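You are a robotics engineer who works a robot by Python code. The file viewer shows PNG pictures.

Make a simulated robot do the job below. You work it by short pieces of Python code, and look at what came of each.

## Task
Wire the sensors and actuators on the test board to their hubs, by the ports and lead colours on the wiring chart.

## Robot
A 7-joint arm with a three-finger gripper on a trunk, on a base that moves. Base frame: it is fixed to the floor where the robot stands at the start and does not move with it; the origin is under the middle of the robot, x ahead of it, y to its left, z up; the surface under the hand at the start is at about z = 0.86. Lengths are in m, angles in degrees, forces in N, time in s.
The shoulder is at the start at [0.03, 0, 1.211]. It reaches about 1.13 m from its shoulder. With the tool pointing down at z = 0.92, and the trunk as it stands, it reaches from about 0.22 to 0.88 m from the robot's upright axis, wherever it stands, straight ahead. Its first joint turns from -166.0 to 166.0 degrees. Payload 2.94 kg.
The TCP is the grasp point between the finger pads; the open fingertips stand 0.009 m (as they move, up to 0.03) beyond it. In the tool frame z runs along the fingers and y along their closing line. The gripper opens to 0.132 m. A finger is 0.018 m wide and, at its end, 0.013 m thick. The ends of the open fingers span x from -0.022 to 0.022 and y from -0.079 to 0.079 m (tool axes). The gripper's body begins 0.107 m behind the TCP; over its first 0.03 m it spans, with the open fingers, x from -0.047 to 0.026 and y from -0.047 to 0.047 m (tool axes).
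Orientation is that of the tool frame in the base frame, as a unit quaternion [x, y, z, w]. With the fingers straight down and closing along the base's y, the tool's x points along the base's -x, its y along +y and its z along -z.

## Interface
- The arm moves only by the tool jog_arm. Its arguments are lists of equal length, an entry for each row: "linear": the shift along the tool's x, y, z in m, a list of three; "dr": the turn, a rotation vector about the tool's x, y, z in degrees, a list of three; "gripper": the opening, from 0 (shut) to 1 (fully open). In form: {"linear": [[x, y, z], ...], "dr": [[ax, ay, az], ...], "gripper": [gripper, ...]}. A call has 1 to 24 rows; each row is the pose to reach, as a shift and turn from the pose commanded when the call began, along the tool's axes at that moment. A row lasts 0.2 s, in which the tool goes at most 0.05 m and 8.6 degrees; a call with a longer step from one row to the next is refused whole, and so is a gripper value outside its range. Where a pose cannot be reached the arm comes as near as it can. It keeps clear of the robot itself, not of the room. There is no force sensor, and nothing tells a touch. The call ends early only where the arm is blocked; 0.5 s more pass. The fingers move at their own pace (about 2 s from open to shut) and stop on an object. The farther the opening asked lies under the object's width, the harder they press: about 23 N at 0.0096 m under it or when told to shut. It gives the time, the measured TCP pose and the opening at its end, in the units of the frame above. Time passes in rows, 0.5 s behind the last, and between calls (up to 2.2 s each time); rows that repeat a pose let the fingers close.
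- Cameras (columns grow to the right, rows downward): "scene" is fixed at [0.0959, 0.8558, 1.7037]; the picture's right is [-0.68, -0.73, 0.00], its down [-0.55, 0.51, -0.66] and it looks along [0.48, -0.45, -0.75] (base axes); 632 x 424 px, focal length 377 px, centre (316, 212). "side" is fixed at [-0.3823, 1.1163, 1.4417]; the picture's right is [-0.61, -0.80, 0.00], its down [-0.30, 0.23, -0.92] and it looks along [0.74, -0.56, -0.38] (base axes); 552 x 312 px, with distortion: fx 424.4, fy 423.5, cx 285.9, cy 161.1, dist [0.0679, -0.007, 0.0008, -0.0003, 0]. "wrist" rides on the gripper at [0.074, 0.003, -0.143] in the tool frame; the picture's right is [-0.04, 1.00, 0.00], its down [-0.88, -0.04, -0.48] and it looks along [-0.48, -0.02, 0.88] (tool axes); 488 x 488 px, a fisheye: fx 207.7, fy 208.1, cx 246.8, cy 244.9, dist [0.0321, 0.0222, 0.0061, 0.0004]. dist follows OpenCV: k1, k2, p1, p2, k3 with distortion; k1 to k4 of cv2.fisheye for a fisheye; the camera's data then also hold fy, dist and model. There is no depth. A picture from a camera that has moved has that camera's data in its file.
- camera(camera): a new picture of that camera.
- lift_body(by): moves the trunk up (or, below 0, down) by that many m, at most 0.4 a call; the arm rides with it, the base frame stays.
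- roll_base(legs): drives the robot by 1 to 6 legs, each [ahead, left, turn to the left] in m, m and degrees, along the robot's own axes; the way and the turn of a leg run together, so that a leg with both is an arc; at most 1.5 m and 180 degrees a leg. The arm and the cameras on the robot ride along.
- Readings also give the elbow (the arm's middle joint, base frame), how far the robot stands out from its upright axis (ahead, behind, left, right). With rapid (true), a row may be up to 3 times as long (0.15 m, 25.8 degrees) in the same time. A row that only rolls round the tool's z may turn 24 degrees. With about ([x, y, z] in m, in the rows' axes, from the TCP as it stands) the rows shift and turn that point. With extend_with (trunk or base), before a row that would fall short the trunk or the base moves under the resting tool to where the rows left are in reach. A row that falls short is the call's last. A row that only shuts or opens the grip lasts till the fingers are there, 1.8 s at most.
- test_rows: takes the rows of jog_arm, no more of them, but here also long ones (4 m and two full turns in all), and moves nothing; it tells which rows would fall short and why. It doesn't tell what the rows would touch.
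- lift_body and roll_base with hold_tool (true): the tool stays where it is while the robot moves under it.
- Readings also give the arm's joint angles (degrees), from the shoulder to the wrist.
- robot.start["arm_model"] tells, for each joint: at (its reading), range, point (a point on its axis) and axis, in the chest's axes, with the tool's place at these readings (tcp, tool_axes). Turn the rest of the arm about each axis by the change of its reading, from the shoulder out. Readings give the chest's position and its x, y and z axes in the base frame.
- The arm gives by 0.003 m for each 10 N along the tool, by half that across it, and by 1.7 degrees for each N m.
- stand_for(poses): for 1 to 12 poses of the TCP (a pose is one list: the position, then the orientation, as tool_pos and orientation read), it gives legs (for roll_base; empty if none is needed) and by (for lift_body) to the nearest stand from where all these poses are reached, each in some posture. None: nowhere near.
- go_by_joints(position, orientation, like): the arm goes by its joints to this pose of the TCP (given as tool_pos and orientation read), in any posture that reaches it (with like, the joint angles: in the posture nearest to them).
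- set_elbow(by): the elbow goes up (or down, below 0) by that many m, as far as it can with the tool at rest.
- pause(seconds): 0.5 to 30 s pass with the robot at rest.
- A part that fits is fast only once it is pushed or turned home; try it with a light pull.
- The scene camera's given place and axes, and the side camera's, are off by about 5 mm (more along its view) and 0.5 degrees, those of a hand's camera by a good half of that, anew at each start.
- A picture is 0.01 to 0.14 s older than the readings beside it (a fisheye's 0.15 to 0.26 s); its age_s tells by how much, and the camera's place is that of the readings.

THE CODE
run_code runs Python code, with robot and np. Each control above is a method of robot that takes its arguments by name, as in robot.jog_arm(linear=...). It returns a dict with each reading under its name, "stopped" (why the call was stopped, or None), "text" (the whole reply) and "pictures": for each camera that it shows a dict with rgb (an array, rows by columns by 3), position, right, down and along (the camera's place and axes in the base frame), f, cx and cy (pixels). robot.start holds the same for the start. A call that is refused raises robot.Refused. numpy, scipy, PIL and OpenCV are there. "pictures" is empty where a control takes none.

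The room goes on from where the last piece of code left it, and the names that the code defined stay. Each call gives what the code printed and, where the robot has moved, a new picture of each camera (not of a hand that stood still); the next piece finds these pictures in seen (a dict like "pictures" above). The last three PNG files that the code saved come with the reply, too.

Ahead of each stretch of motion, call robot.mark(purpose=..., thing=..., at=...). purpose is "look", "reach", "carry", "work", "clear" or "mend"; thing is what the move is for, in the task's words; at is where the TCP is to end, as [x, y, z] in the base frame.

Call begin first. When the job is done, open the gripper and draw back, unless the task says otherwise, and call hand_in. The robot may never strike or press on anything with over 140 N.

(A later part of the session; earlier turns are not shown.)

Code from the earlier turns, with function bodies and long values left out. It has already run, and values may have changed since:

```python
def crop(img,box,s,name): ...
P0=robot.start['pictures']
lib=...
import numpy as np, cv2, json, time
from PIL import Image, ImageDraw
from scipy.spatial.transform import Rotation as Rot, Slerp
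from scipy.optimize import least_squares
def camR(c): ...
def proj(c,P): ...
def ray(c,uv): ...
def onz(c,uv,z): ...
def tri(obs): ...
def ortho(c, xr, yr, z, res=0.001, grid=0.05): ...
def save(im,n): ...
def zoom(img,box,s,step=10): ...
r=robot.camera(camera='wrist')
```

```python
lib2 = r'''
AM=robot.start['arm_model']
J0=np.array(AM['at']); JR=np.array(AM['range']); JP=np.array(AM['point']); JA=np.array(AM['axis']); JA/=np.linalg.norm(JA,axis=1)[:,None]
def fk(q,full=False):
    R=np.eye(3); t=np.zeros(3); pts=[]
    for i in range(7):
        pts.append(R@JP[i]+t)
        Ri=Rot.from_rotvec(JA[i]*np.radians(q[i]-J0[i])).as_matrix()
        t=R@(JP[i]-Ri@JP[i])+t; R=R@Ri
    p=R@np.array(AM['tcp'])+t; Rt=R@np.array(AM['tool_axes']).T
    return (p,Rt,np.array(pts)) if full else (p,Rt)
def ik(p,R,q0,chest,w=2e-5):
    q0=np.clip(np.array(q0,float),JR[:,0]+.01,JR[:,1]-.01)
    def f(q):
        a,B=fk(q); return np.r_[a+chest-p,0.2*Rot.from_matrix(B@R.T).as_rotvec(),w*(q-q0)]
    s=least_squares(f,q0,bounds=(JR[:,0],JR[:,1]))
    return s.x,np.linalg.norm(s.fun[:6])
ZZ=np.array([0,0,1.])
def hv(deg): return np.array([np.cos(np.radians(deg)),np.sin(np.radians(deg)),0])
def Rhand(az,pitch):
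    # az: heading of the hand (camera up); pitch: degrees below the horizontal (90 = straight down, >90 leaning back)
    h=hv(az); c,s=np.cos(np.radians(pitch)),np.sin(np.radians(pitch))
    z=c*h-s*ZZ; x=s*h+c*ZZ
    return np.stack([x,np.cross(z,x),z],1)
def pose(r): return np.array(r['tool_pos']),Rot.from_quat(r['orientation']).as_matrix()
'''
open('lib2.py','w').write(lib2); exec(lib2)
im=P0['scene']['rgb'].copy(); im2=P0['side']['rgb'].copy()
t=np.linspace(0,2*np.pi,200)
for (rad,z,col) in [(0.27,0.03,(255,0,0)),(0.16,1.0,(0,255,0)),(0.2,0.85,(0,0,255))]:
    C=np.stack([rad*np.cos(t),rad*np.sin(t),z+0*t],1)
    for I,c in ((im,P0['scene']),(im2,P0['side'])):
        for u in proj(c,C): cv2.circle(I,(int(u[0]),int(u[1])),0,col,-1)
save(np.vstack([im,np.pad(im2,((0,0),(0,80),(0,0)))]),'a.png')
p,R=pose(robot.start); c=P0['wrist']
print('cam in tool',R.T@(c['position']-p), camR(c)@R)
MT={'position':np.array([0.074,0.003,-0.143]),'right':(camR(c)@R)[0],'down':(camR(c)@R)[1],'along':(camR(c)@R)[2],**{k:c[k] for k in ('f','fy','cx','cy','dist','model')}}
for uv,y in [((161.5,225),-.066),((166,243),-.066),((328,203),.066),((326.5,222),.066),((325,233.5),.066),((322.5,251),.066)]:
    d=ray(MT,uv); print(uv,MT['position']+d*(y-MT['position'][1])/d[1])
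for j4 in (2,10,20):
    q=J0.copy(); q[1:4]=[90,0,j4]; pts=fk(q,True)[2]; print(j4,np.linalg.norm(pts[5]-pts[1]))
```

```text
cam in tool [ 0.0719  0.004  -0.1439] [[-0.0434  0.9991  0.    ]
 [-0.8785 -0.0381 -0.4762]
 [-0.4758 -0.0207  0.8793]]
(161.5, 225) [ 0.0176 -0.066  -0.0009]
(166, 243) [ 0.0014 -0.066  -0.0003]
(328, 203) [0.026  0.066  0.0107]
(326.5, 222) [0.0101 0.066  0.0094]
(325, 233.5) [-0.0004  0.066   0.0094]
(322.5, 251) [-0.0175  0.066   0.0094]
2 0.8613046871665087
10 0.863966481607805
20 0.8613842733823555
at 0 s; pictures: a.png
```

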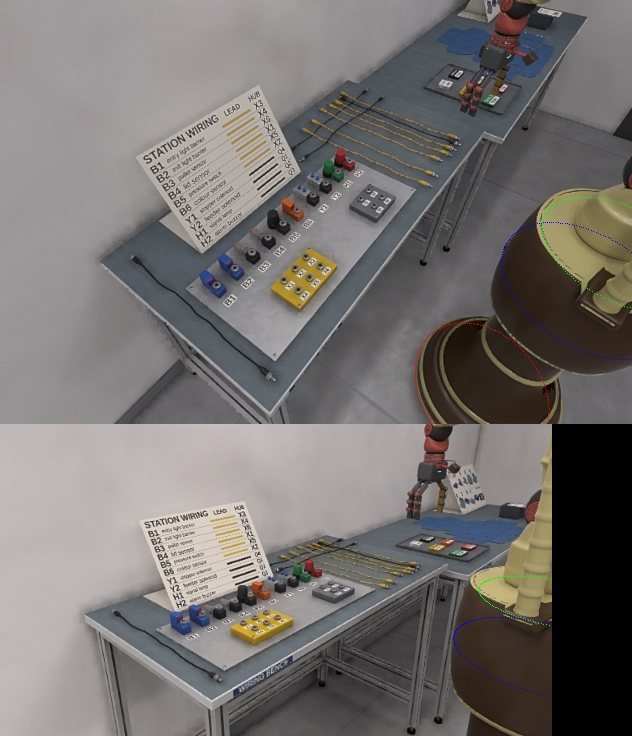

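```python
import pickle
LOG=[]
def log(r,tag,pics=None):
    pics=pics or r['pictures']
    if 'wrist' not in pics:
        pics=dict(pics)
        for k in ('wrist','scene','side'): pics[k]=robot.camera(camera=k)['pictures'][k]
    e={'tag':tag,'r':{k:v for k,v in r.items() if k not in('pictures','arm_model')},'pics':pics}
    LOG.append(e); pickle.dump(e,open('log%03d.pkl'%(len(LOG)-1),'wb'))
    p,R=pose(r); c=pics['wrist']
    print('#%d'%(len(LOG)-1),tag,'t=%.1f'%r['clock'],p,'w',r['width'],'J',r['joint angles'],'stop',r['stopped'])
    return e
log(robot.start,'start')
robot.mark(purpose='reach',thing='black lead lying on top',at=[0.62,0.03,1.106])
r=robot.roll_base(legs=[[0.125,0.0,20]])
print(r['text'])
e=log(r,'stand')
p,R=pose(r); c=e['pics']['wrist']
print('cam in tool',R.T@(c['position']-p), camR(c)@R)
```

```text
#0 start t=0.0 [ 0.4763 -0.1439  1.106 ] w 0.1322 J [18.1, 0.2, 24.0, 107.7, 0.1, 48.0, -18.1] stop None
clock: 2.1
tool_pos: [0.6229, 0.045, 1.1065]
orientation: [-0.17, 0.985, 0.0, -0.001]
width: 0.1322
joint angles: [18.0, 0.3, 23.9, 107.6, 0.0, 48.1, -18.1]
elbow: [0.285, 0.037, 1.6212]
trunk travel left (down, up): [-0.275, 0.265]
robot x, y, heading: [0.1204, 0.0208, 19.6]
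stands out: [0.54, 0.286, 0.281, 0.27]
chest position: [0.129, 0.0219, 1.2094]
chest axes: [[0.9419, 0.3359, -0.0041], [-0.3359, 0.9419, 0.0], [0.0039, 0.0014, 1.0]]
#1 stand t=2.1 [0.6229 0.045  1.1065] w 0.1322 J [18.0, 0.3, 23.9, 107.6, 0.0, 48.1, -18.1] stop None
cam in tool [ 0.0727  0.0046 -0.1431] [[-0.0411  0.9992  0.0001]
 [-0.8803 -0.0361 -0.473 ]
 [-0.4726 -0.0195  0.8811]]
at 2 s; pictures: scene, wrist, side
```

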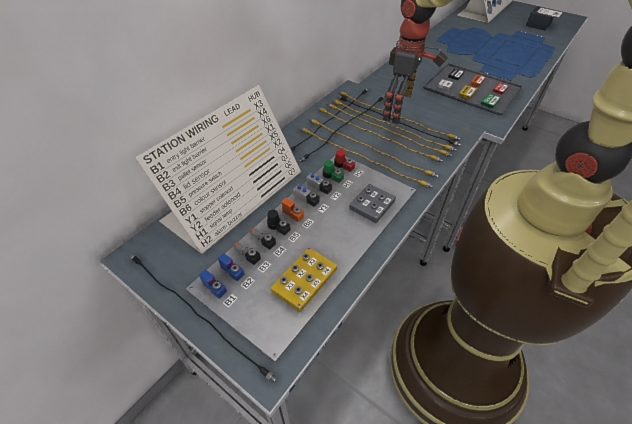

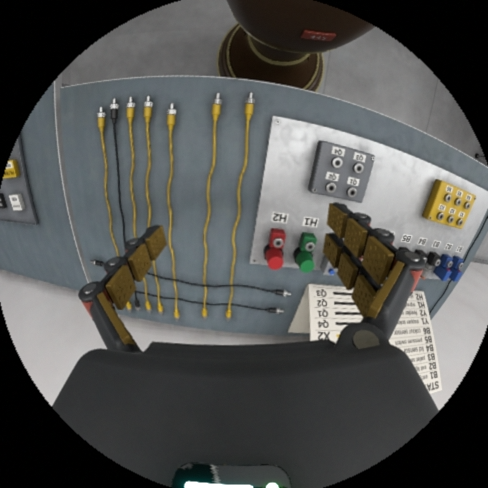

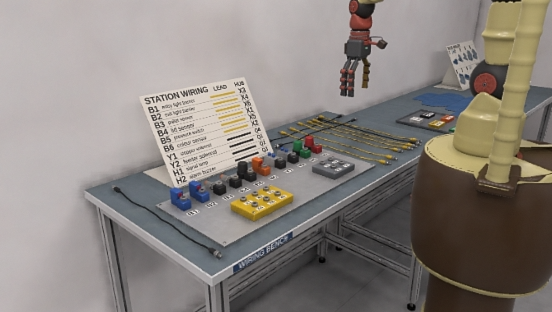

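```python
c1=LOG[1]['pics']['wrist']
save(zoom(c1['rgb'],(235,105,385,285),6),'a.png')
save(zoom(c1['rgb'],(80,245,310,335),6),'b.png')
save(zoom(c1['rgb'],(385,165,488,295),7),'c.png')
```

```text
at 2 s; pictures: a.png, b.png, c.png
```

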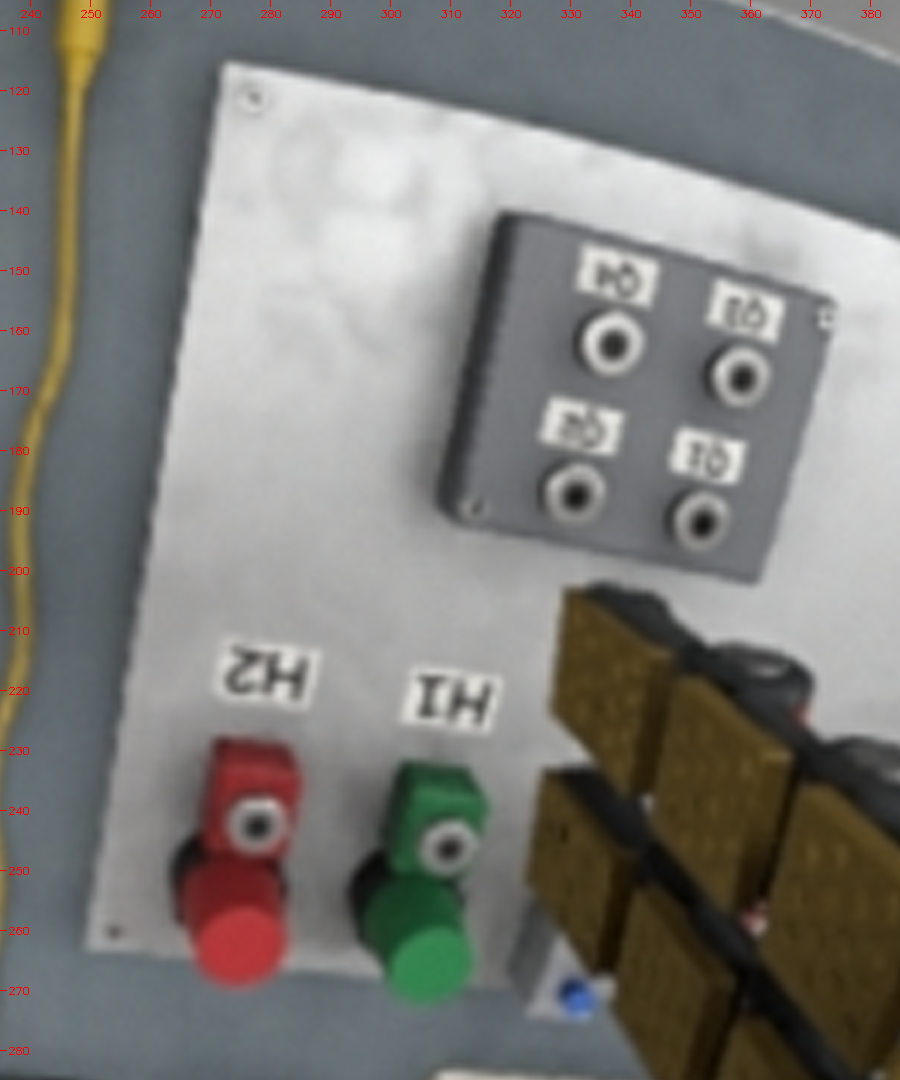

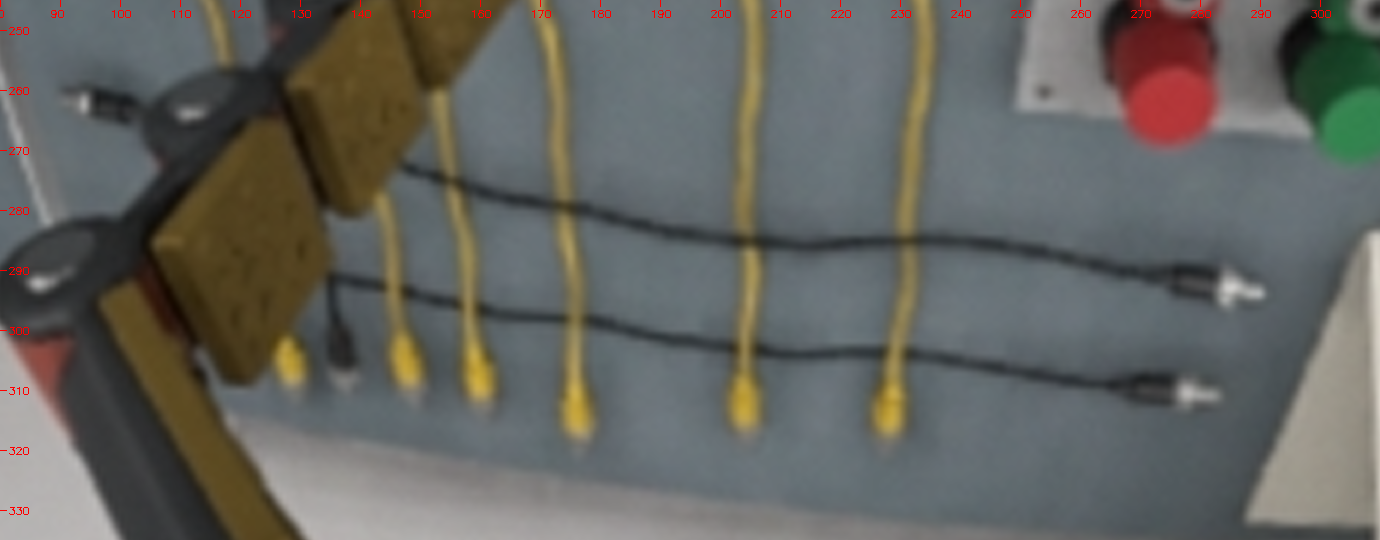

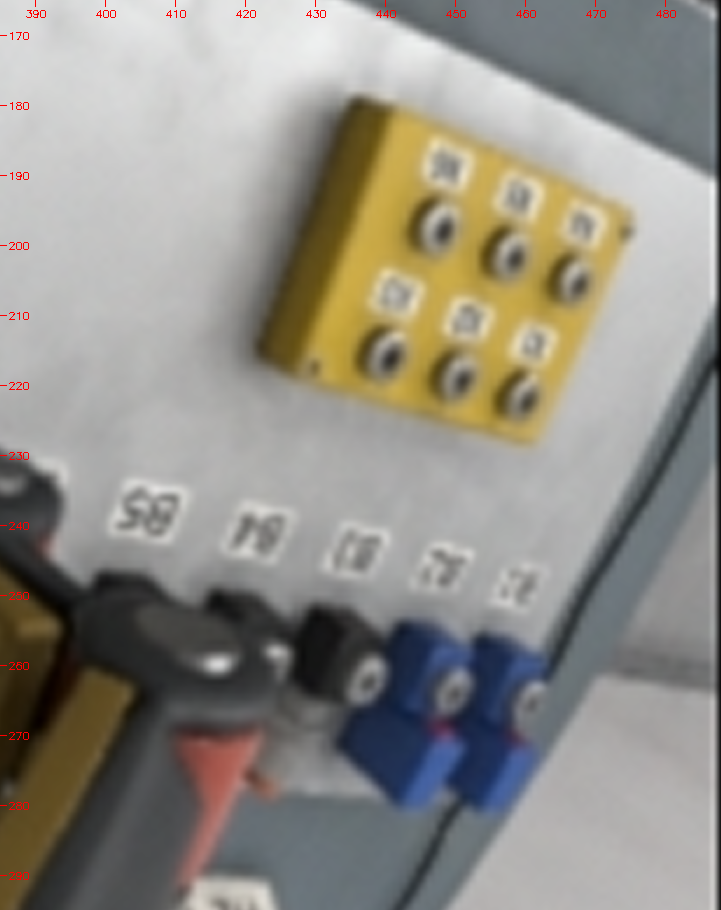

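```python
lib3 = r'''
from scipy.ndimage import gaussian_filter, map_coordinates
def gray(c):
    if 'g' not in c: c['g']=c['rgb'].astype(np.float32).mean(2)
    return c['g']
def patch(c,P,half=0.016,res=0.0002,rgb=False):
    a=np.arange(-half,half+res/2,res); X,Y=np.meshgrid(P[0]-a,P[1]-a,indexing='ij')
    uv=proj(c,np.stack([X,Y,np.full_like(X,P[2])],-1)).astype(np.float32)
    return cv2.remap(c['rgb'] if rgb else gray(c),uv[...,0],uv[...,1],cv2.INTER_CUBIC),X,Y
def findsock(c,P,search=0.006):
    res=0.0002; g,X,Y=patch(c,P,search+0.008,res)
    a=np.arange(-0.007,0.00701,res); r=np.hypot(*np.meshgrid(a,a))
    k1=np.exp(-(r/0.0028)**4); k2=np.exp(-((r-0.0054)/0.001)**2); K=(k2/k2.sum()-k1/k1.sum()).astype(np.float32)
    f=cv2.filter2D(g,-1,K); f[np.hypot(X-P[0],Y-P[1])>search]=-999
    i,j=np.unravel_index(f.argmax(),f.shape)
    w=np.clip(f-0.85*f[i,j],0,None)*(np.hypot(X-X[i,j],Y-Y[i,j])<0.003)+1e-12
    Q=np.array([(w*X).sum()/w.sum(),(w*Y).sum()/w.sum(),P[2]])
    return proj(c,Q),Q,float(f[i,j])
def adj(c,d):
    R=Rot.from_rotvec(d[3:6]).as_matrix()@camR(c); o=dict(c)
    o['position']=c['position']+camR(c).T@d[:3]; o['right'],o['down'],o['along']=R
    return o
'''
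open('lib3.py','w').write(lib3); exec(lib3)
sc={'B1':(216.3,284.5),'B2':(234.3,267.5),'B3':(251.5,251.3),'B4':(267.5,236.4),'B5':(282.5,222.4),'B6':(296.6,209.2),'Y1':(312.5,194.3),'Y2':(325.3,182.3),'H1':(337.6,170.9),'H2':(349,160.2),
'X1':(283.3,279.1),'X2':(294.8,267.3),'X3':(305.5,255.8),'X4':(297.7,289.2),'X5':(309.1,276.8),'X6':(319.8,264.9),'Q1':(360.5,197.8),'Q2':(368.2,189.2),'Q3':(373.6,204.5),'Q4':(381.4,195.8)}
w1={'Q4':(337.3,162.3),'Q3':(358.8,167.8),'Q2':(331,187.5),'Q1':(352.2,192),'H2':(277.8,242.5),'H1':(310,246.2),'X6':(448.3,197.6),'X5':(458.5,201.5),'X4':(467.5,205),'X3':(441,215.5),'X2':(451,219),'X1':(460,221.7),'B3':(437.5,262.2),'B2':(449.8,263.7),'B1':(460.8,265.5)}
w0={'Q4':(402.8,212.8),'Q3':(418,210),'Q2':(400.4,232.8),'Q1':(415.6,229),'B6':(448,259.3),'B5':(461.8,254.6)}
cs=P0['scene']; c0=P0['wrist']
for k in sc:
    o=[(cs,np.array(sc[k]))]+([(c1,np.array(w1[k]))] if k in w1 else [])+([(c0,np.array(w0[k]))] if k in w0 else [])
    if len(o)>1: print(k,*tri(o))
for k in ('Q1','Q2','Q3','Q4'): print(k,*tri([(c1,np.array(w1[k])),(c0,np.array(w0[k]))]))
```

```text
B1 [0.6093 0.7103 0.8989] [array([-0.09, -0.08]), array([ 0. , -0.1])]
B2 [0.6198 0.6499 0.8981] [array([0.1 , 0.09]), array([-0.01,  0.12])]
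B3 [0.6306 0.5884 0.8985] [array([0.07, 0.06]), array([-0.  ,  0.09])]
B5 [0.6519 0.4667 0.8986] [array([-0.05, -0.07]), array([-0.01, -0.08])]
B6 [0.6621 0.4062 0.8995] [array([-0.09, -0.14]), array([-0.01, -0.17])]
H1 [0.6993 0.2025 0.8953] [array([-0.03, -0.03]), array([ 0.  , -0.06])]
H2 [0.7118 0.1374 0.8935] [array([-0.04, -0.04]), array([ 0.  , -0.09])]
X1 [0.5095 0.5804 0.8972] [array([0.38, 0.27]), array([-0.02,  0.45])]
X2 [0.5167 0.5375 0.8975] [array([0.17, 0.11]), array([-0.01,  0.21])]
X3 [0.5239 0.4942 0.8977] [array([0.33, 0.22]), array([-0.02,  0.44])]
X4 [0.464  0.5729 0.8975] [array([0.42, 0.26]), array([-0.02,  0.48])]
X5 [0.4713 0.5297 0.8979] [array([0.23, 0.14]), array([-0.01,  0.28])]
X6 [0.479  0.4864 0.8977] [array([0.18, 0.1 ]), array([-0.01,  0.22])]
Q1 [0.5697 0.2364 0.8967] [array([ 0.07, -0.16]), array([0.69, 0.43]), array([-0.56, -0.31])]
Q2 [0.5783 0.1925 0.8964] [array([ 0.16, -0.17]), array([0.67, 0.73]), array([-0.52, -0.46])]
Q3 [0.5245 0.2283 0.8966] [array([0.34, 0.05]), array([0.42, 0.71]), array([-0.32, -0.12])]
Q4 [0.5322 0.1848 0.8965] [array([0.35, 0.03]), array([0.64, 0.66]), array([-0.46, -0.03])]
Q1 [0.5687 0.2324 0.9016] [array([ 0.43, -0.16]), array([-0.32,  0.19])]
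Q2 [0.5767 0.1882 0.9025] [array([ 0.26, -0.11]), array([-0.19,  0.13])]
Q3 [0.5238 0.2252 0.9003] [array([ 0.2 , -0.07]), array([-0.15,  0.09])]
Q4 [0.5313 0.182  0.9002] [array([ 0.37, -0.15]), array([-0.27,  0.18])]
at 2 s; pictures: none, as the robot has not moved
```

```python
lib4 = r'''
from scipy.ndimage import gaussian_filter1d
def plan(p0,R0,way,vmax=0.04,wmax=7.5,n=None,round_=0.12,ease=2.5):
    """way: list of (p,az,pitch) or (p,R). returns list of (p,R,u) sampled on a rounded polyline with eased speed"""
    Ps=[np.array(p0,float)]; Rs=[R0]
    for w in way:
        Ps.append(np.array(w[0],float)); Rs.append(w[1] if len(w)==2 else Rhand(w[1],w[2]))
    Rr=Rot.from_matrix(np.array(Rs)); Ps=np.array(Ps)
    L=np.maximum(np.linalg.norm(np.diff(Ps,axis=0),axis=1)/vmax,np.degrees((Rr[:-1].inv()*Rr[1:]).magnitude())/wmax)+1e-6
    S=np.r_[0,np.cumsum(L)]; M=600; s=np.linspace(0,S[-1],M)
    P=np.stack([np.interp(s,S,Ps[:,i]) for i in range(3)],1); Q=Slerp(S,Rr)(np.clip(s,0,S[-1])).as_quat()
    for i in range(1,M):
        if Q[i]@Q[i-1]<0: Q[i]*=-1
    if len(way)>1 and round_:
        sig=min(round_*M,0.35*L.min()/S[-1]*M); k=min(int(4*sig)+1,M-1)
        def sm(A):
            B=np.vstack([2*A[0]-A[k:0:-1],A,2*A[-1]-A[-2:-k-2:-1]]); return gaussian_filter1d(B,max(sig,1e-3),axis=0)[k:k+M]
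        P=sm(P); Q=sm(Q); Q/=np.linalg.norm(Q,axis=1)[:,None]
    Rq=Rot.from_quat(Q)
    ds=np.maximum(np.linalg.norm(np.diff(P,axis=0),axis=1)/vmax,np.degrees((Rq[:-1].inv()*Rq[1:]).magnitude())/wmax)+1e-9
    a=np.r_[0,np.cumsum(ds)]
    N=n or int(np.ceil(a[-1]+min(ease,a[-1])))
    def prof(N):
        t=np.arange(N)+0.5; v=np.minimum(1,np.minimum(t,N-t)/ease); return np.cumsum(v)/v.sum()
    u=prof(N)
    idx=np.interp(u*a[-1],a,np.arange(M)); out=[]
    sl=Slerp(np.arange(M),Rq)
    for x,uu in zip(idx,u):
        out.append((np.array([np.interp(x,np.arange(M),P[:,i]) for i in range(3)]),sl(min(x,M-1)).as_matrix(),uu))
    out[-1]=(Ps[-1],Rs[-1],1.0)
    return out
def rows(p0,R0,path,grip):
    g=list(grip) if np.ndim(grip) else [grip]*len(path)
    return dict(linear=[(R0.T@(p-p0)).tolist() for p,R,*_ in path],dr=[np.degrees(Rot.from_matrix(R0.T@R).as_rotvec()).tolist() for p,R,*_ in path],gripper=[float(np.clip(x,0,1)) for x in g])
def run(path,grip,**kw):
    global CMD,GRIP,LAST
    g=list(grip) if np.ndim(grip) else [grip]*len(path)
    for i in range(0,len(path),24):
        seg=path[i:i+24]
        r=robot.jog_arm(**rows(*CMD,seg,g[i:i+24]),**kw); LAST=r
        p,R=pose(r)
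        err=np.linalg.norm(p-seg[-1][0]); ea=np.degrees(Rot.from_matrix(R.T@seg[-1][1]).magnitude())
        GRIP=g[i:i+24][-1]
        if r['stopped'] or err>0.012 or ea>4:
            print('!!! STOP/short',r['stopped'],err,ea); print(r['text']); CMD=(p,R); r['bad']=True; return r
        CMD=(seg[-1][0].copy(),seg[-1][1].copy())
    return r
def go(way,grip=None,**kw):
    path=plan(*CMD,way,**kw)
    return run(path,GRIP if grip is None else grip)
def test(way,**kw):
    path=plan(*CMD,way,**kw)
    if len(path)>24: path=[path[int(round(i))] for i in np.linspace(0,len(path)-1,24)]
    return robot.test_rows(**rows(*CMD,path,GRIP))['text']
def G(w): return w/0.132
'''
open('lib4.py','w').write(lib4); exec(lib4)
p,R=pose(LOG[1]['r'])
CMD=(p,Rhand(-160.4,90)); GRIP=1.0
print(np.degrees(Rot.from_matrix(R.T@CMD[1]).as_rotvec()))
print(onz(c1,np.array([(290.8,293.8),(272.5,290.5),(283.3,310.8),(265,309)]),0.869))
Rp=Rhand(-88,110); tipc=np.array([0.85,0.205,0.869+0.06])
hov=tipc-Rp@np.array([0,0,0.03])
print(hov,len(plan(*CMD,[(hov,Rp)])))
print(test([(hov,Rp)]))
print(test([(hov,Rp),(hov-[0,0,0.06],Rp)]))
print(test([(hov,Rp),([0.75,0.1,1.3],-80,70),([0.55,0.3,1.38],-30,25)]))
print(test([(hov,Rp),([0.75,0.1,1.3],-80,70),([0.55,0.3,1.38],-30,25),([0.68,0.205,0.95],-10,20)]))
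```

```text
[ 0.0195 -0.113  -0.0157]
[[0.8455 0.2291 0.869 ]
 [0.8477 0.1811 0.869 ]
 [0.9061 0.2349 0.869 ]
 [0.9125 0.1857 0.869 ]]
[0.8504 0.1947 0.9572] 13
every row is in reach
every row is in reach
every row is in reach
every row is in reach
at 2 s; pictures: scene, wrist, side
```

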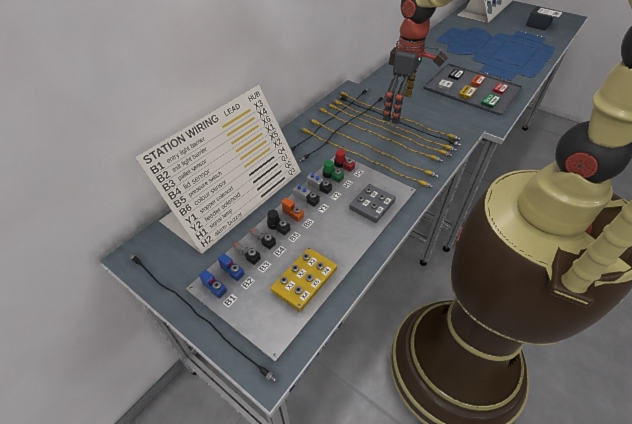

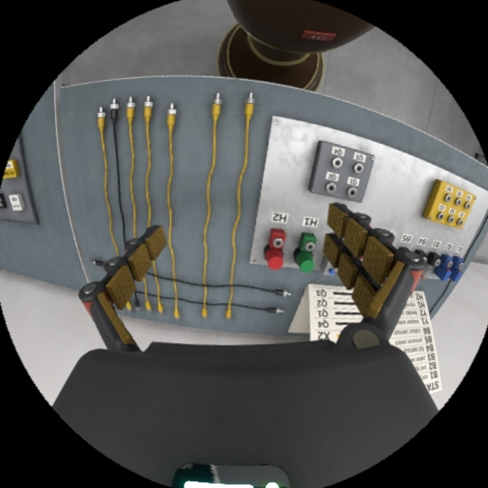

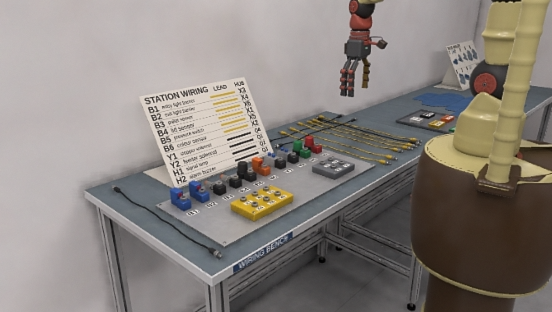

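```python
Rp=Rhand(-87.5,110)
tipc=np.array([0.8465,0.2,0.869+0.045])
hov=tipc-Rp@np.array([0,0,0.03])
robot.mark(purpose='reach',thing='black lead, left plug',at=hov.tolist())
r=go([(hov+[-0.05,-0.04,0.06],-100,106),(hov,Rp)],G(0.030))
e=log(r,'hover K1a')
def report(e):
    p,R=pose(e['r']); c=e['pics']['wrist']
    print('read-cmd',(p-CMD[0])*1000,np.degrees(Rot.from_matrix(CMD[1].T@R).as_rotvec()))
    print('cam in cmd',CMD[1].T@(c['position']-CMD[0]),np.degrees(Rot.from_matrix((camR(c)@CMD[1]).T@camR(MT)).as_rotvec()))
report(e)
save(zoom(e['pics']['wrist']['rgb'],(170,170,330,330),6),'a.png')
```

```text
#2 hover K1a t=5.8 [0.845  0.188  0.9422] w 0.0296 J [14.3, 39.2, 24.4, 68.6, 26.6, 49.7, -105.1] stop None
read-cmd [-1.9476 -1.7492  0.0092] [0.0329 0.0362 0.0249]
cam in cmd [ 0.0728  0.0037 -0.1445] [-0.0234  0.1029 -0.0152]
at 6 s; pictures: scene, wrist, side, a.png
```

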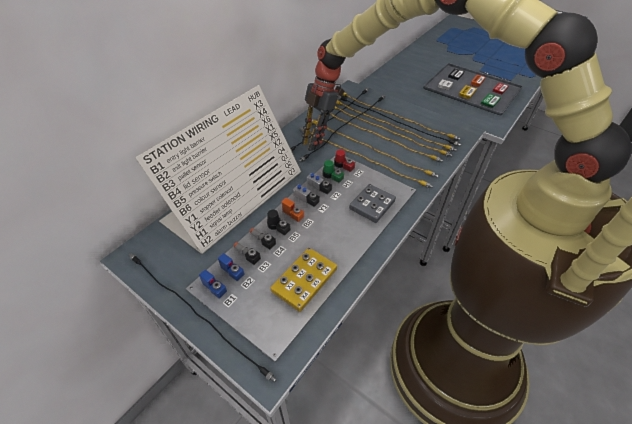

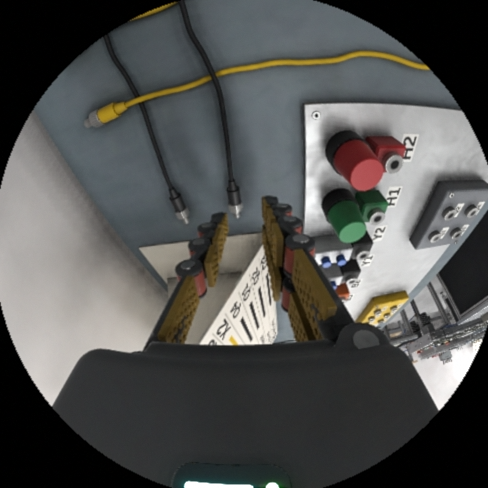

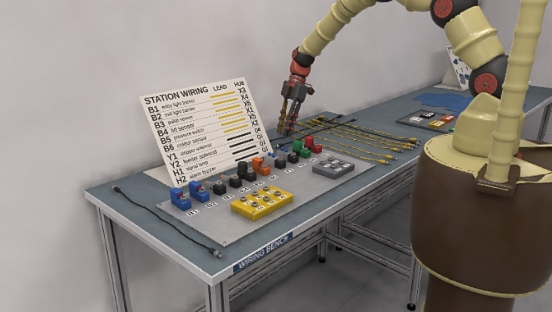

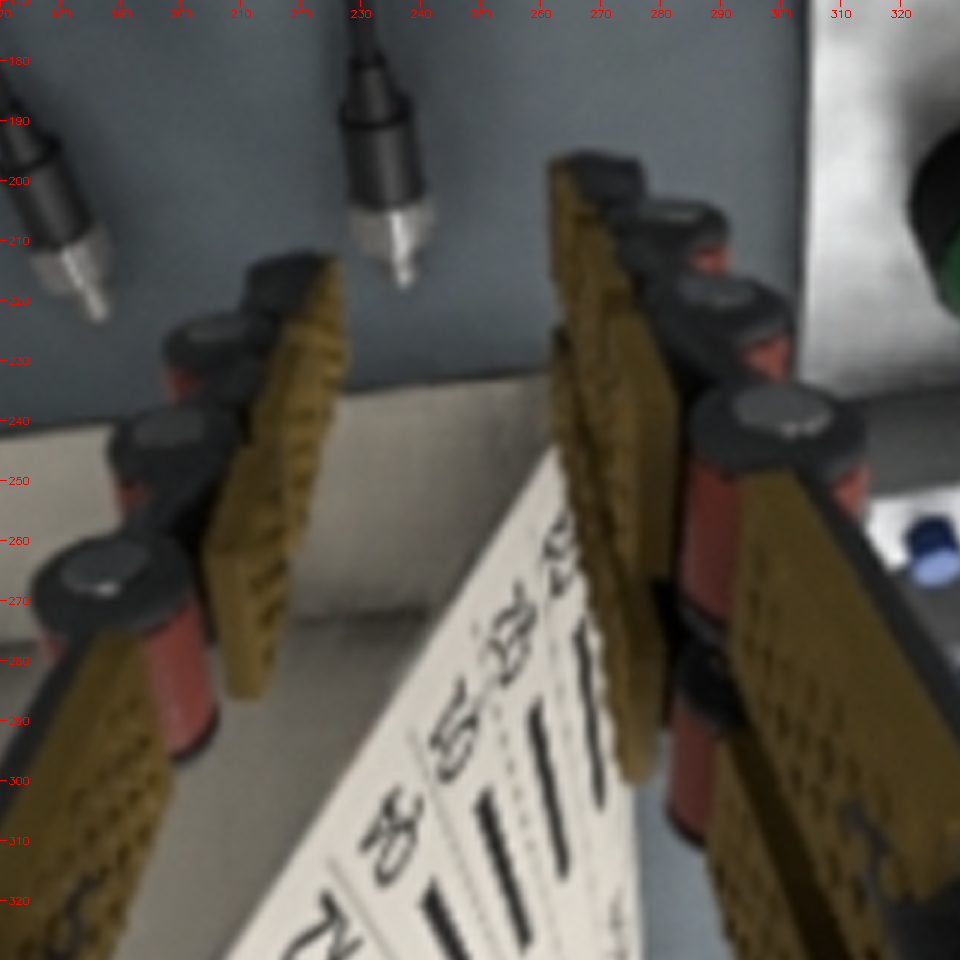

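```python
c2=LOG[2]['pics']['wrist']
def strip(c,P,azd,z=None,L=0.08,W=0.04,res=0.0002):
    # plug seen from above, tip direction pointing down in the picture; P is the centre
    h=hv(azd); s=np.cross(ZZ,h)
    a=np.arange(-L/2,L/2,res); b=np.arange(-W/2,W/2,res)
    Q=np.array(P)[None,None]+a[:,None,None]*h+b[None,:,None]*s
    uv=proj(c,Q).astype(np.float32); im=cv2.remap(c['rgb'],uv[...,0],uv[...,1],cv2.INTER_CUBIC)
    for k in range(0,len(a),int(round(0.005/res))): cv2.line(im,(0,k),(8 if (k*res*100+1e-6)%1<0.1 else 4,k),(255,0,0),1)
    for k in range(0,len(b),int(round(0.005/res))): cv2.line(im,(k,0),(k,6),(255,0,0),1)
    return im
z=0.868
ims=[strip(c2,onz(c2,(234,199),z),93),strip(c2,onz(c2,(177,204),z),98),strip(c2,onz(c2,(107,115),z),10),
 strip(c1,onz(c1,(249,106),z),190),strip(c1,onz(c1,(217,106),z),190),strip(c0,onz(c0,(262,212),z),190),strip(c0,onz(c0,(202,217),z),190)]
save(np.hstack(ims),'a.png')
save(np.hstack([zoom(c2['rgb'],(75,95,135,140),10),zoom(c2['rgb'],(360,140,420,185),10)]),'b.png')
save(zoom(c2['rgb'],(410,180,488,255),10),'c.png')
```

```text
at 6 s; pictures: a.png, b.png, c.png
```

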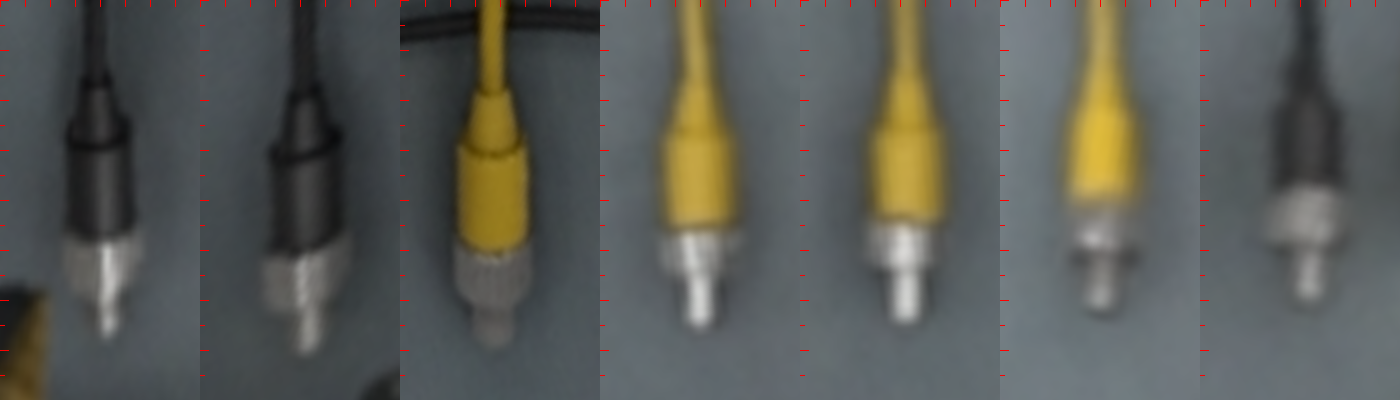

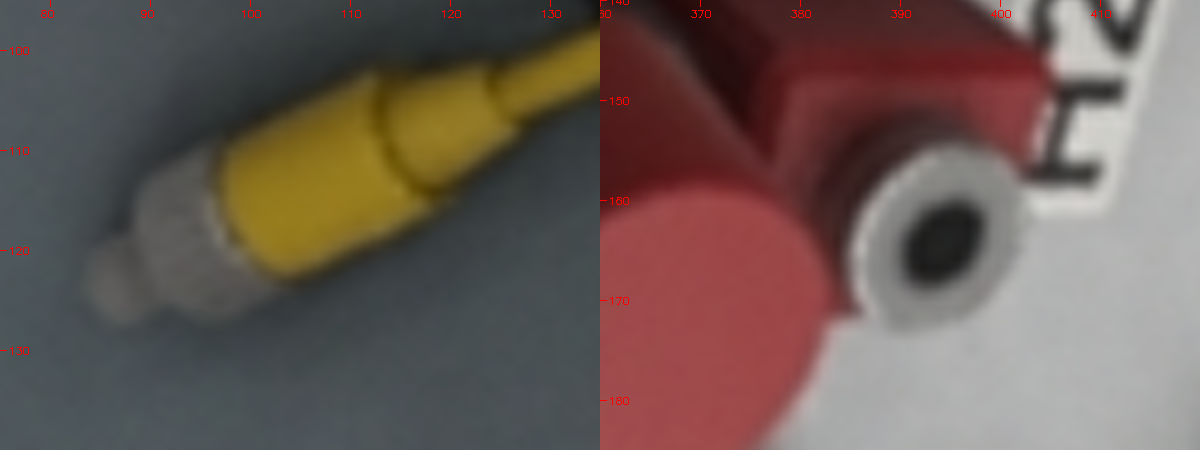

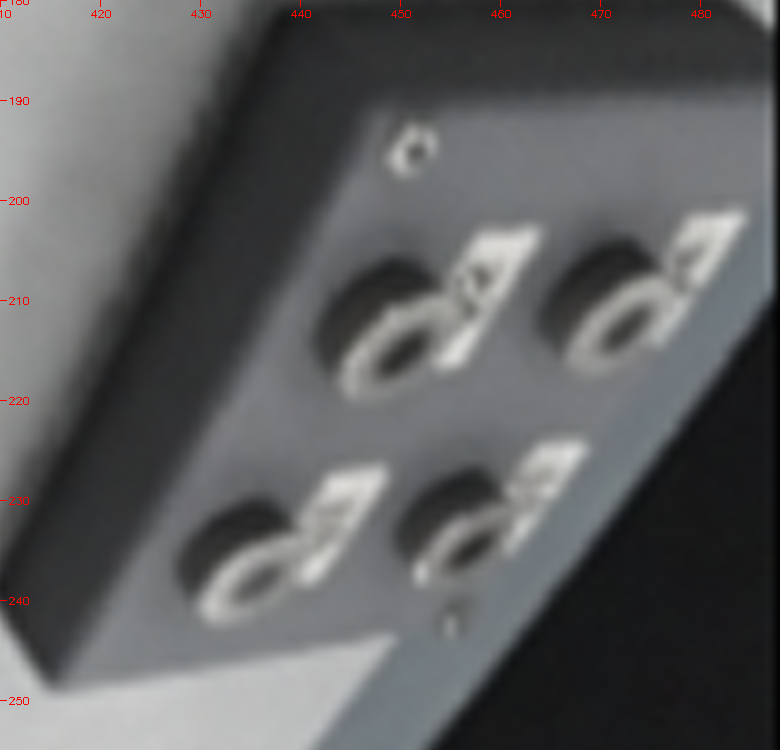

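```python
SOCK={}
for k in sc: SOCK[k]=onz(cs,np.array(sc[k]),0.898)
OBS=[]   # (log index, camera, name, uv)
def addobs(i,cam,d,search=0.003,show=None):
    c=LOG[i]['pics'][cam]; ims=[]
    for k,uv in d.items():
        P=onz(c,np.array(uv,float),0.898)
        u,Q,s=findsock(c,P,search); OBS.append((i,cam,k,u))
        im=patch(c,Q,0.014,0.00028,True)[0].copy(); cv2.circle(im,(50,50),32,(255,0,0),1); cv2.circle(im,(50,50),1,(255,0,0),-1); cv2.putText(im,k,(0,10),0,0.4,(0,255,0),1); ims.append(im)
    return ims
ims=addobs(0,'scene',sc)+addobs(0,'wrist',w0)+addobs(1,'wrist',w1)+addobs(2,'wrist',{'H2':(394,164),'H1':(377.5,216.5),'Q2':(450,215),'Q4':(472.5,212.5),'Q1':(435.5,238),'Q3':(457,234.5)})
sd={'B1':(183.8,197.6),'B2':(202,190),'B3':(219.7,182.5),'B4':(235.6,176.2),'B5':(251.3,169.7),'B6':(265.5,163.8),'X1':(243.2,197.8),'X2':(255,192.8),'X3':(266.3,187.8),'X4':(254.5,203.5),'X5':(266.3,198),'X6':(277.7,192.6)}
ims+=addobs(0,'side',sd,0.004)
def sheet(ims,n=13):
    ims=ims+[np.zeros_like(ims[0])]*(-len(ims)%n)
    return np.vstack([np.hstack(ims[i:i+n]) for i in range(0,len(ims),n)])
save(sheet(ims),'a.png')
save(np.hstack([zoom(c2['rgb'],(205,190,280,255),9,5),zoom(c0['rgb'],(310,195,360,260),9,5),zoom(c0['rgb'],(135,205,175,270),9,5)]),'b.png')
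```

```text
at 6 s; pictures: a.png, b.png
```

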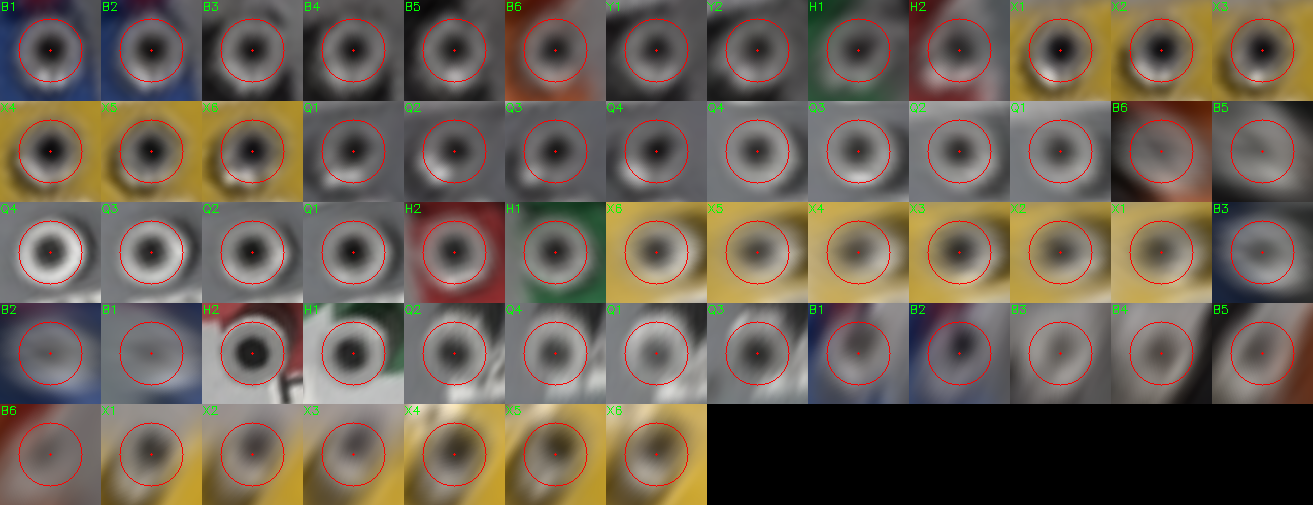

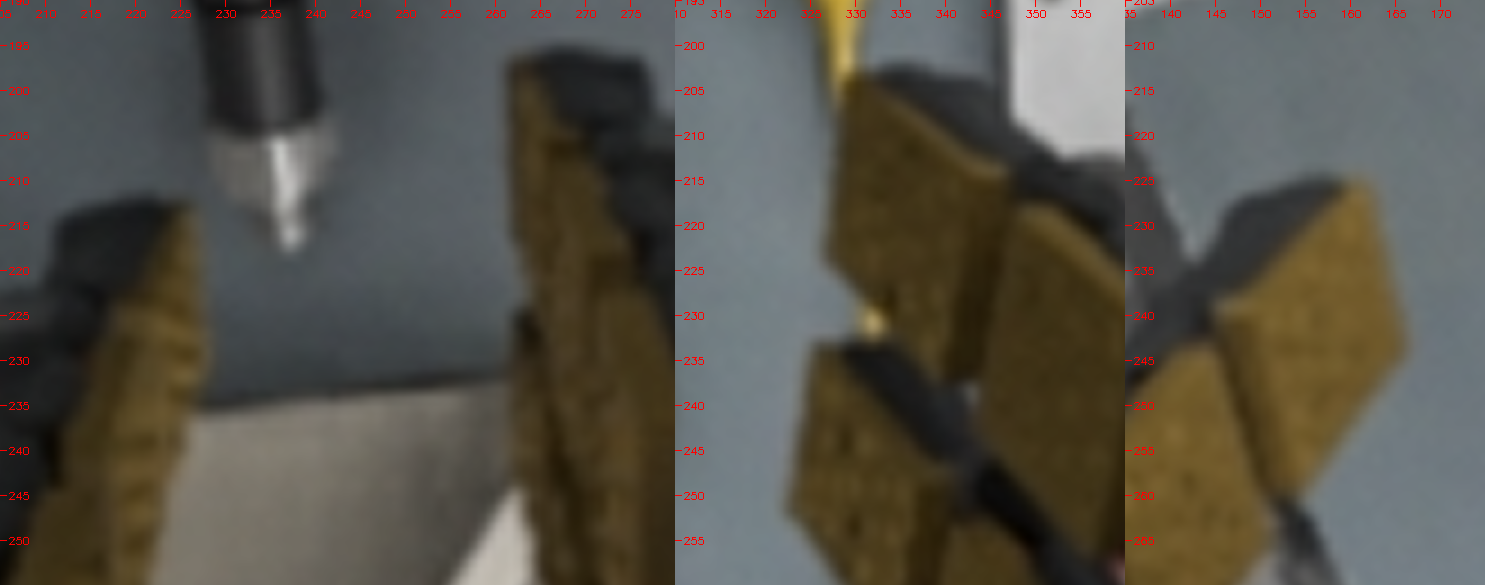

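```python
OBS=[o for o in OBS if o[1]!='side']
Rm=Rot.from_matrix([camR(LOG[i]['pics']['wrist'])@pose(LOG[i]['r'])[1] for i in range(3)]).mean().as_matrix()
MT['right'],MT['down'],MT['along']=Rm
FO=[((161.8,225),(0.009,-.0661,0)),((166.3,243.7),(-0.009,-.0661,0)),((328.6,203.3),(0.022,.0661,0)),((326.4,223.7),(0.004,.0661,0)),((325.2,233.3),(-0.004,.0661,0)),((322.2,251.6),(-0.022,.0661,0)),
    ((226.8,212.6),(0.009,-.0148,1)),((228.3,230),(-0.009,-.0148,1)),((261.4,196.8),(0.022,.0148,1)),((261.8,215.5),(0.004,.0148,1)),((262.0,224.5),(-0.004,.0148,1))]
names=list(sc)
def bundle(sp=0.001,sr=0.1,verbose=True):
    idx=sorted({o[0] for o in OBS if o[1]=='wrist'})
    x0=np.r_[np.zeros(12),0.009,0.03,0,0.898,0.898,np.array([SOCK[k][:2] for k in names]).ravel(),np.zeros(6*len(idx))]
    grp={}
    for o in OBS: grp.setdefault((o[0],o[1]),[]).append(o)
    def unpack(x):
        S={k:np.r_[x[17+2*i:19+2*i],x[15] if k[0] in 'XQ' else x[16]] for i,k in enumerate(names)}
        return S,{i:x[57+6*j:63+6*j] for j,i in enumerate(idx)}
    def f(x):
        S,N=unpack(x); res=[x[:3]/0.003,np.degrees(x[3:6])/0.3,x[6:9]/0.006,np.degrees(x[9:12])/0.5,[(x[12]-0.009)/0.0007,(x[13]-0.03)/0.002,x[14]/0.001]]
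        for i in idx: res+=[N[i][:3]/sp,np.degrees(N[i][3:])/sr]
        for (i,cam),os_ in grp.items():
            c=LOG[i]['pics'][cam]; c=adj(c,x[:6]+N[i]) if cam=='wrist' else adj(c,x[6:12])
            res.append(((proj(c,np.array([S[o[2]] for o in os_]))-np.array([o[3] for o in os_]))/0.2).ravel())
        m=adj(MT,x[:6])
        res.append(((proj(m,np.array([[a,b+np.sign(b)*x[14],x[12+t]] for _,(a,b,t) in FO]))-np.array([u for u,_ in FO]))/0.5).ravel())
        return np.concatenate(res)
    s=least_squares(f,x0,x_scale=0.001,loss='soft_l1',f_scale=2); x=s.x
    sd=np.sqrt(np.diag(np.linalg.inv(s.jac.T@s.jac)))
    S,N=unpack(x)
    if verbose:
        print('rms',np.sqrt(np.mean(s.fun**2)),'dW',x[:3]*1e3,np.degrees(x[3:6]),'sd',sd[:3]*1e3,np.degrees(sd[3:6]))
        print('dS',x[6:9]*1e3,np.degrees(x[9:12]),'tips',x[12:15],sd[12:15],'z',x[15:17],sd[15:17])
        for i in idx[-8:]: print(i,N[i][:3]*1e3,np.degrees(N[i][3:]))
        print('finger res',s.fun[-2*len(FO):].round(1)*0.5)
    return x,S,N
x,S,N=bundle()
for k in names: print(k,S[k])
print(adj(MT,x[:6])['position'])
```

```text
rms 0.43440215694380946 dW [1.6857 2.9461 4.5805] [ 0.3824 -0.1652  0.1532] sd [0.4128 0.6377 0.9699] [0.181  0.1199 0.113 ]
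dS [-2.2305 -0.7572 -0.5074] [-0.2352  0.0359  0.1016] tips [0.0087 0.0304 0.0007] [0.0007 0.001  0.0003] z [0.9007 0.9021] [0.0014 0.0015]
0 [ 0.2176  0.2031 -0.044 ] [ 0.006  -0.0269  0.003 ]
1 [ 0.4589  0.3068 -0.3617] [ 0.0183  0.0001 -0.0306]
2 [ 0.1688 -1.0522 -0.116 ] [-0.0101 -0.0128  0.0675]
finger res [ 0.5  -0.3   0.45  0.4   0.15 -0.2  -0.25  0.6  -0.25 -0.1  -0.05  0.3  -0.5  -0.7  -0.4   0.65  0.25 -0.7   0.05  0.45 -0.05 -0.2 ]
B1 [0.6132 0.7104 0.9021]
B2 [0.6239 0.6496 0.9021]
B3 [0.6346 0.5886 0.9021]
B4 [0.6454 0.5277 0.9021]
B5 [0.6564 0.4665 0.9021]
B6 [0.6671 0.4056 0.9021]
Y1 [0.6801 0.3317 0.9021]
Y2 [0.6913 0.2679 0.9021]
H1 [0.7027 0.204  0.9021]
H2 [0.7137 0.14   0.9021]
X1 [0.5142 0.5805 0.9007]
X2 [0.5217 0.5372 0.9007]
X3 [0.5295 0.4938 0.9007]
X4 [0.4691 0.5724 0.9007]
X5 [0.4767 0.5291 0.9007]
X6 [0.4844 0.4859 0.9007]
Q1 [0.5753 0.2362 0.9007]
Q2 [0.583  0.1929 0.9007]
Q3 [0.53   0.2283 0.9007]
Q4 [0.5378 0.1849 0.9007]
[ 0.0692  0.0045 -0.1404]
at 6 s; pictures: none, as the robot has not moved
```

```python
DW=x[:6].copy(); DS=x[6:12].copy(); SOCK=S
lib5 = r'''
from scipy.optimize import minimize
PD=np.array([11,20,40,52,3.75,8,7.25,5,3.5])*1e-3
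def secs(D): return [(0,D[0],D[4],D[4]),(D[0],D[1],D[5],D[5]),(D[1],D[2],D[6],D[6]),(D[2],D[3],D[7],D[8])]
def contour(cp,T,d,D=None):
    # T tip, d unit direction of the tip; returns visible contour points and their tangents
    D=PD if D is None else D
    v=cp-T; e1=v-d*(v@d); dist=np.linalg.norm(e1); e1/=dist; e2=np.cross(d,e1)
    P=[];Tn=[];lab=[]
    for j,(s0,s1,r0,r1) in enumerate(secs(D)):
        n=(8,7,16,9)[j]; t=(np.arange(n)+.5)/n; s=s0+(s1-s0)*t; r=r0+(r1-r0)*t
        for sg in (1,-1):
            ca=r/dist; P.append(T-s[:,None]*d+r[:,None]*(ca[:,None]*e1+sg*np.sqrt(1-ca**2)[:,None]*e2)); Tn.append(np.tile(-d*(s1-s0)+sg*e2*(r1-r0),(n,1))); lab+=[j]*n
    back=(v@d)<-0.03
    for j,(s,r,n) in enumerate([(0,D[4],20),(D[0],D[5],36),(D[1],D[6] if back else D[5],36),(D[2],D[6],36)]):
        a=(np.arange(n)+.5)/n*2*np.pi
        P.append(T-s*d+r*(np.cos(a)[:,None]*e1+np.sin(a)[:,None]*e2)); Tn.append(-np.sin(a)[:,None]*e1+np.cos(a)[:,None]*e2); lab+=[4+j]*n
    P=np.vstack(P); Tn=np.vstack(Tn); Tn/=np.linalg.norm(Tn,axis=1)[:,None]
    w=cp-P; w/=np.linalg.norm(w,axis=1)[:,None]
    X=P[:,None]+w[:,None]*np.linspace(0.0008,0.03,24)[None,:,None]-T
    s=-(X@d); rr=np.sqrt(np.maximum((X*X).sum(-1)-s*s,0))
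    prof=np.interp(s,[-1e-9,0,D[0],D[0]+1e-9,D[1],D[1]+1e-9,D[2],D[2]+1e-9,D[3],D[3]+1e-9],[0,D[4],D[4],D[5],D[5],D[6],D[6],D[7],D[8],0])
    vis=~(rr<prof-0.00005).any(1)
    return P,Tn,vis,np.array(lab)
def grads(c):
    if 'gx' not in c:
        I=np.sqrt(c['rgb'].astype(np.float32)+10)*8
        I=cv2.GaussianBlur(I,(0,0),0.6)
        U=cv2.resize(I,None,fx=4,fy=4,interpolation=cv2.INTER_CUBIC)
        c['gx']=cv2.Sobel(U,cv2.CV_32F,1,0,ksize=3)/2; c['gy']=cv2.Sobel(U,cv2.CV_32F,0,1,ksize=3)/2
    return c['gx'],c['gy']
def samp(A,uv):
    x=np.clip((uv[:,0]+.5)*4-.5,0,A.shape[1]-2); y=np.clip((uv[:,1]+.5)*4-.5,0,A.shape[0]-2); i=y.astype(int); j=x.astype(int); a=(y-i)[:,None]; b=(x-j)[:,None]
    return (A[i,j]*(1-b)+A[i,j+1]*b)*(1-a)+(A[i+1,j]*(1-b)+A[i+1,j+1]*b)*a
def escore(c,T,d,D=None,vis=None,wl=None):
    P,Tn,v,lab=contour(c['position'],T,d,D)
    if vis is not None: v=vis
    uv=proj(c,P[v]); t=proj(c,P[v]+Tn[v]*1e-4)-uv; t/=np.linalg.norm(t,axis=1)[:,None]+1e-12
    gx,gy=grads(c); g=np.linalg.norm(samp(gx,uv)*t[:,1:2]-samp(gy,uv)*t[:,0:1],axis=1)
    w=np.ones(v.sum()) if wl is None else np.array(wl)[lab[v]]
    return (w*np.sqrt(g+1)).sum()/w.sum()
def drawplug(c,T,d,s=8,half=32,D=None,col=(255,0,0),both=False):
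    u=proj(c,T-d*0.024); box=(int(u[0]-half),int(u[1]-half),int(u[0]-half)+2*half,int(u[1]-half)+2*half)
    im=zoom(c['rgb'],box,s); im=(255*(im/255.)**0.7).astype(np.uint8); raw=im.copy()
    P,Tn,v,lab=contour(c['position'],T,d,D)
    for q in (proj(c,P[v])-box[:2])*s: cv2.circle(im,(int(round(q[0])),int(round(q[1]))),1,col,-1)
    return np.hstack([raw,im]) if both else im
def wc(i):
    e=LOG[i]; c=e['pics']['wrist']; grads(c); gray(c); return adj(c,DW)
def scn(i):
    c=LOG[i]['pics']['scene']; grads(c); gray(c); return adj(c,DS)
def dirv(az,el=0): return hv(az)*np.cos(np.radians(el))+ZZ*np.sin(np.radians(el))
def fitflat(cams,C,az,freez=False,el=0,span=3):
    # C: centre (25 mm behind the tip)
    def Td(x): 
        d=dirv(az+x[2]*2,el); return C+np.r_[x[:2],x[3] if freez else 0]*1e-3+0.025*d,d
    sc_=lambda x: -sum(escore(c,*Td(x)) for c in cams)
    n=4 if freez else 3
    g=np.arange(-span,span+.1,1.0)
    best=min(([a,b,t,0][:n] for a in g for b in g for t in (-3,0,3)),key=sc_)
    x=np.array(best,float)
    for it in range(2): x=minimize(sc_,x,method='Nelder-Mead',options=dict(initial_simplex=np.vstack([x,x+np.eye(n)*0.7]),xatol=0.02,fatol=1e-3)).x
    T,d=Td(x); return T,d,-sc_(x)/len(cams)
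'''
open('lib5.py','w').write(lib5); exec(lib5)
W0,W1,W2=wc(0),wc(1),wc(2)
z=0.871
items=[([W2,W1],onz(W2,(107,115),z),10),([W2,W1],onz(W2,(234,199),z),93),([W2,W1],onz(W2,(177,204),z),98),([W1,W0],onz(W1,(217.5,106),z),190),([W1,W0],onz(W1,(171.5,116),z),188),([W1,W0],onz(W1,(148,108),z),190)]
fits=[fitflat(c,C,az,True) for c,C,az in items]
for it in range(2):
    vs=[[contour(c['position'],T,d)[2] for c in cams] for (cams,_,_),(T,d,_) in zip(items,fits)]
    def f(y): return -sum(escore(c,T+d*y[9]*1e-3,d,PD+np.r_[y[:4]+y[9],y[4:9]]*1e-3,v) for (cams,_,_),(T,d,_),vv in zip(items,fits,vs) for c,v in zip(cams,vv))
    y=minimize(f,np.zeros(10),method='Powell',bounds=[(-2,2)]*3+[(-.1,.1)]+[(-1,1)]*5+[(-2,2)]).x
    PD=PD+np.r_[y[:4]+y[9],y[4:9]]*1e-3; print(PD*1e3)
    fits=[fitflat(c,T-0.025*d,np.degrees(np.arctan2(d[1],d[0])),True,span=1) for (c,_,_),(T,d,_) in zip(items,fits)]
for T,d,s in fits: print(T,np.degrees(np.arctan2(d[1],d[0])),s)
save(sheet([drawplug(cams[0],T,d,7,28) for (cams,_,_),(T,d,_) in zip(items,fits)],3),'a.png')
```

```text
[10.0229 18.5674 37.9312 50.487   2.75    7.0001  6.4955  4.9739  2.5   ]
[10.0048 18.8319 37.2512 50.2891  2.2804  6.7321  6.4143  5.3457  2.289 ]
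[1.0055 0.1146 0.8516] 12.777127526529622 3.178181260860528
[0.8542 0.235  0.8647] 96.26159228122727 3.4588362789315017
[0.9165 0.2419 0.8671] 99.85311464401423 3.1276194478473034
[ 0.4912 -0.0433  0.8671] -170.1708625757443 3.465377432515531
[ 0.5258 -0.1185  0.8661] -169.64664001398324 3.640838347559021
[ 0.5203 -0.1669  0.8663] -168.57049518533898 3.708379531637765
at 6 s; pictures: a.png
```

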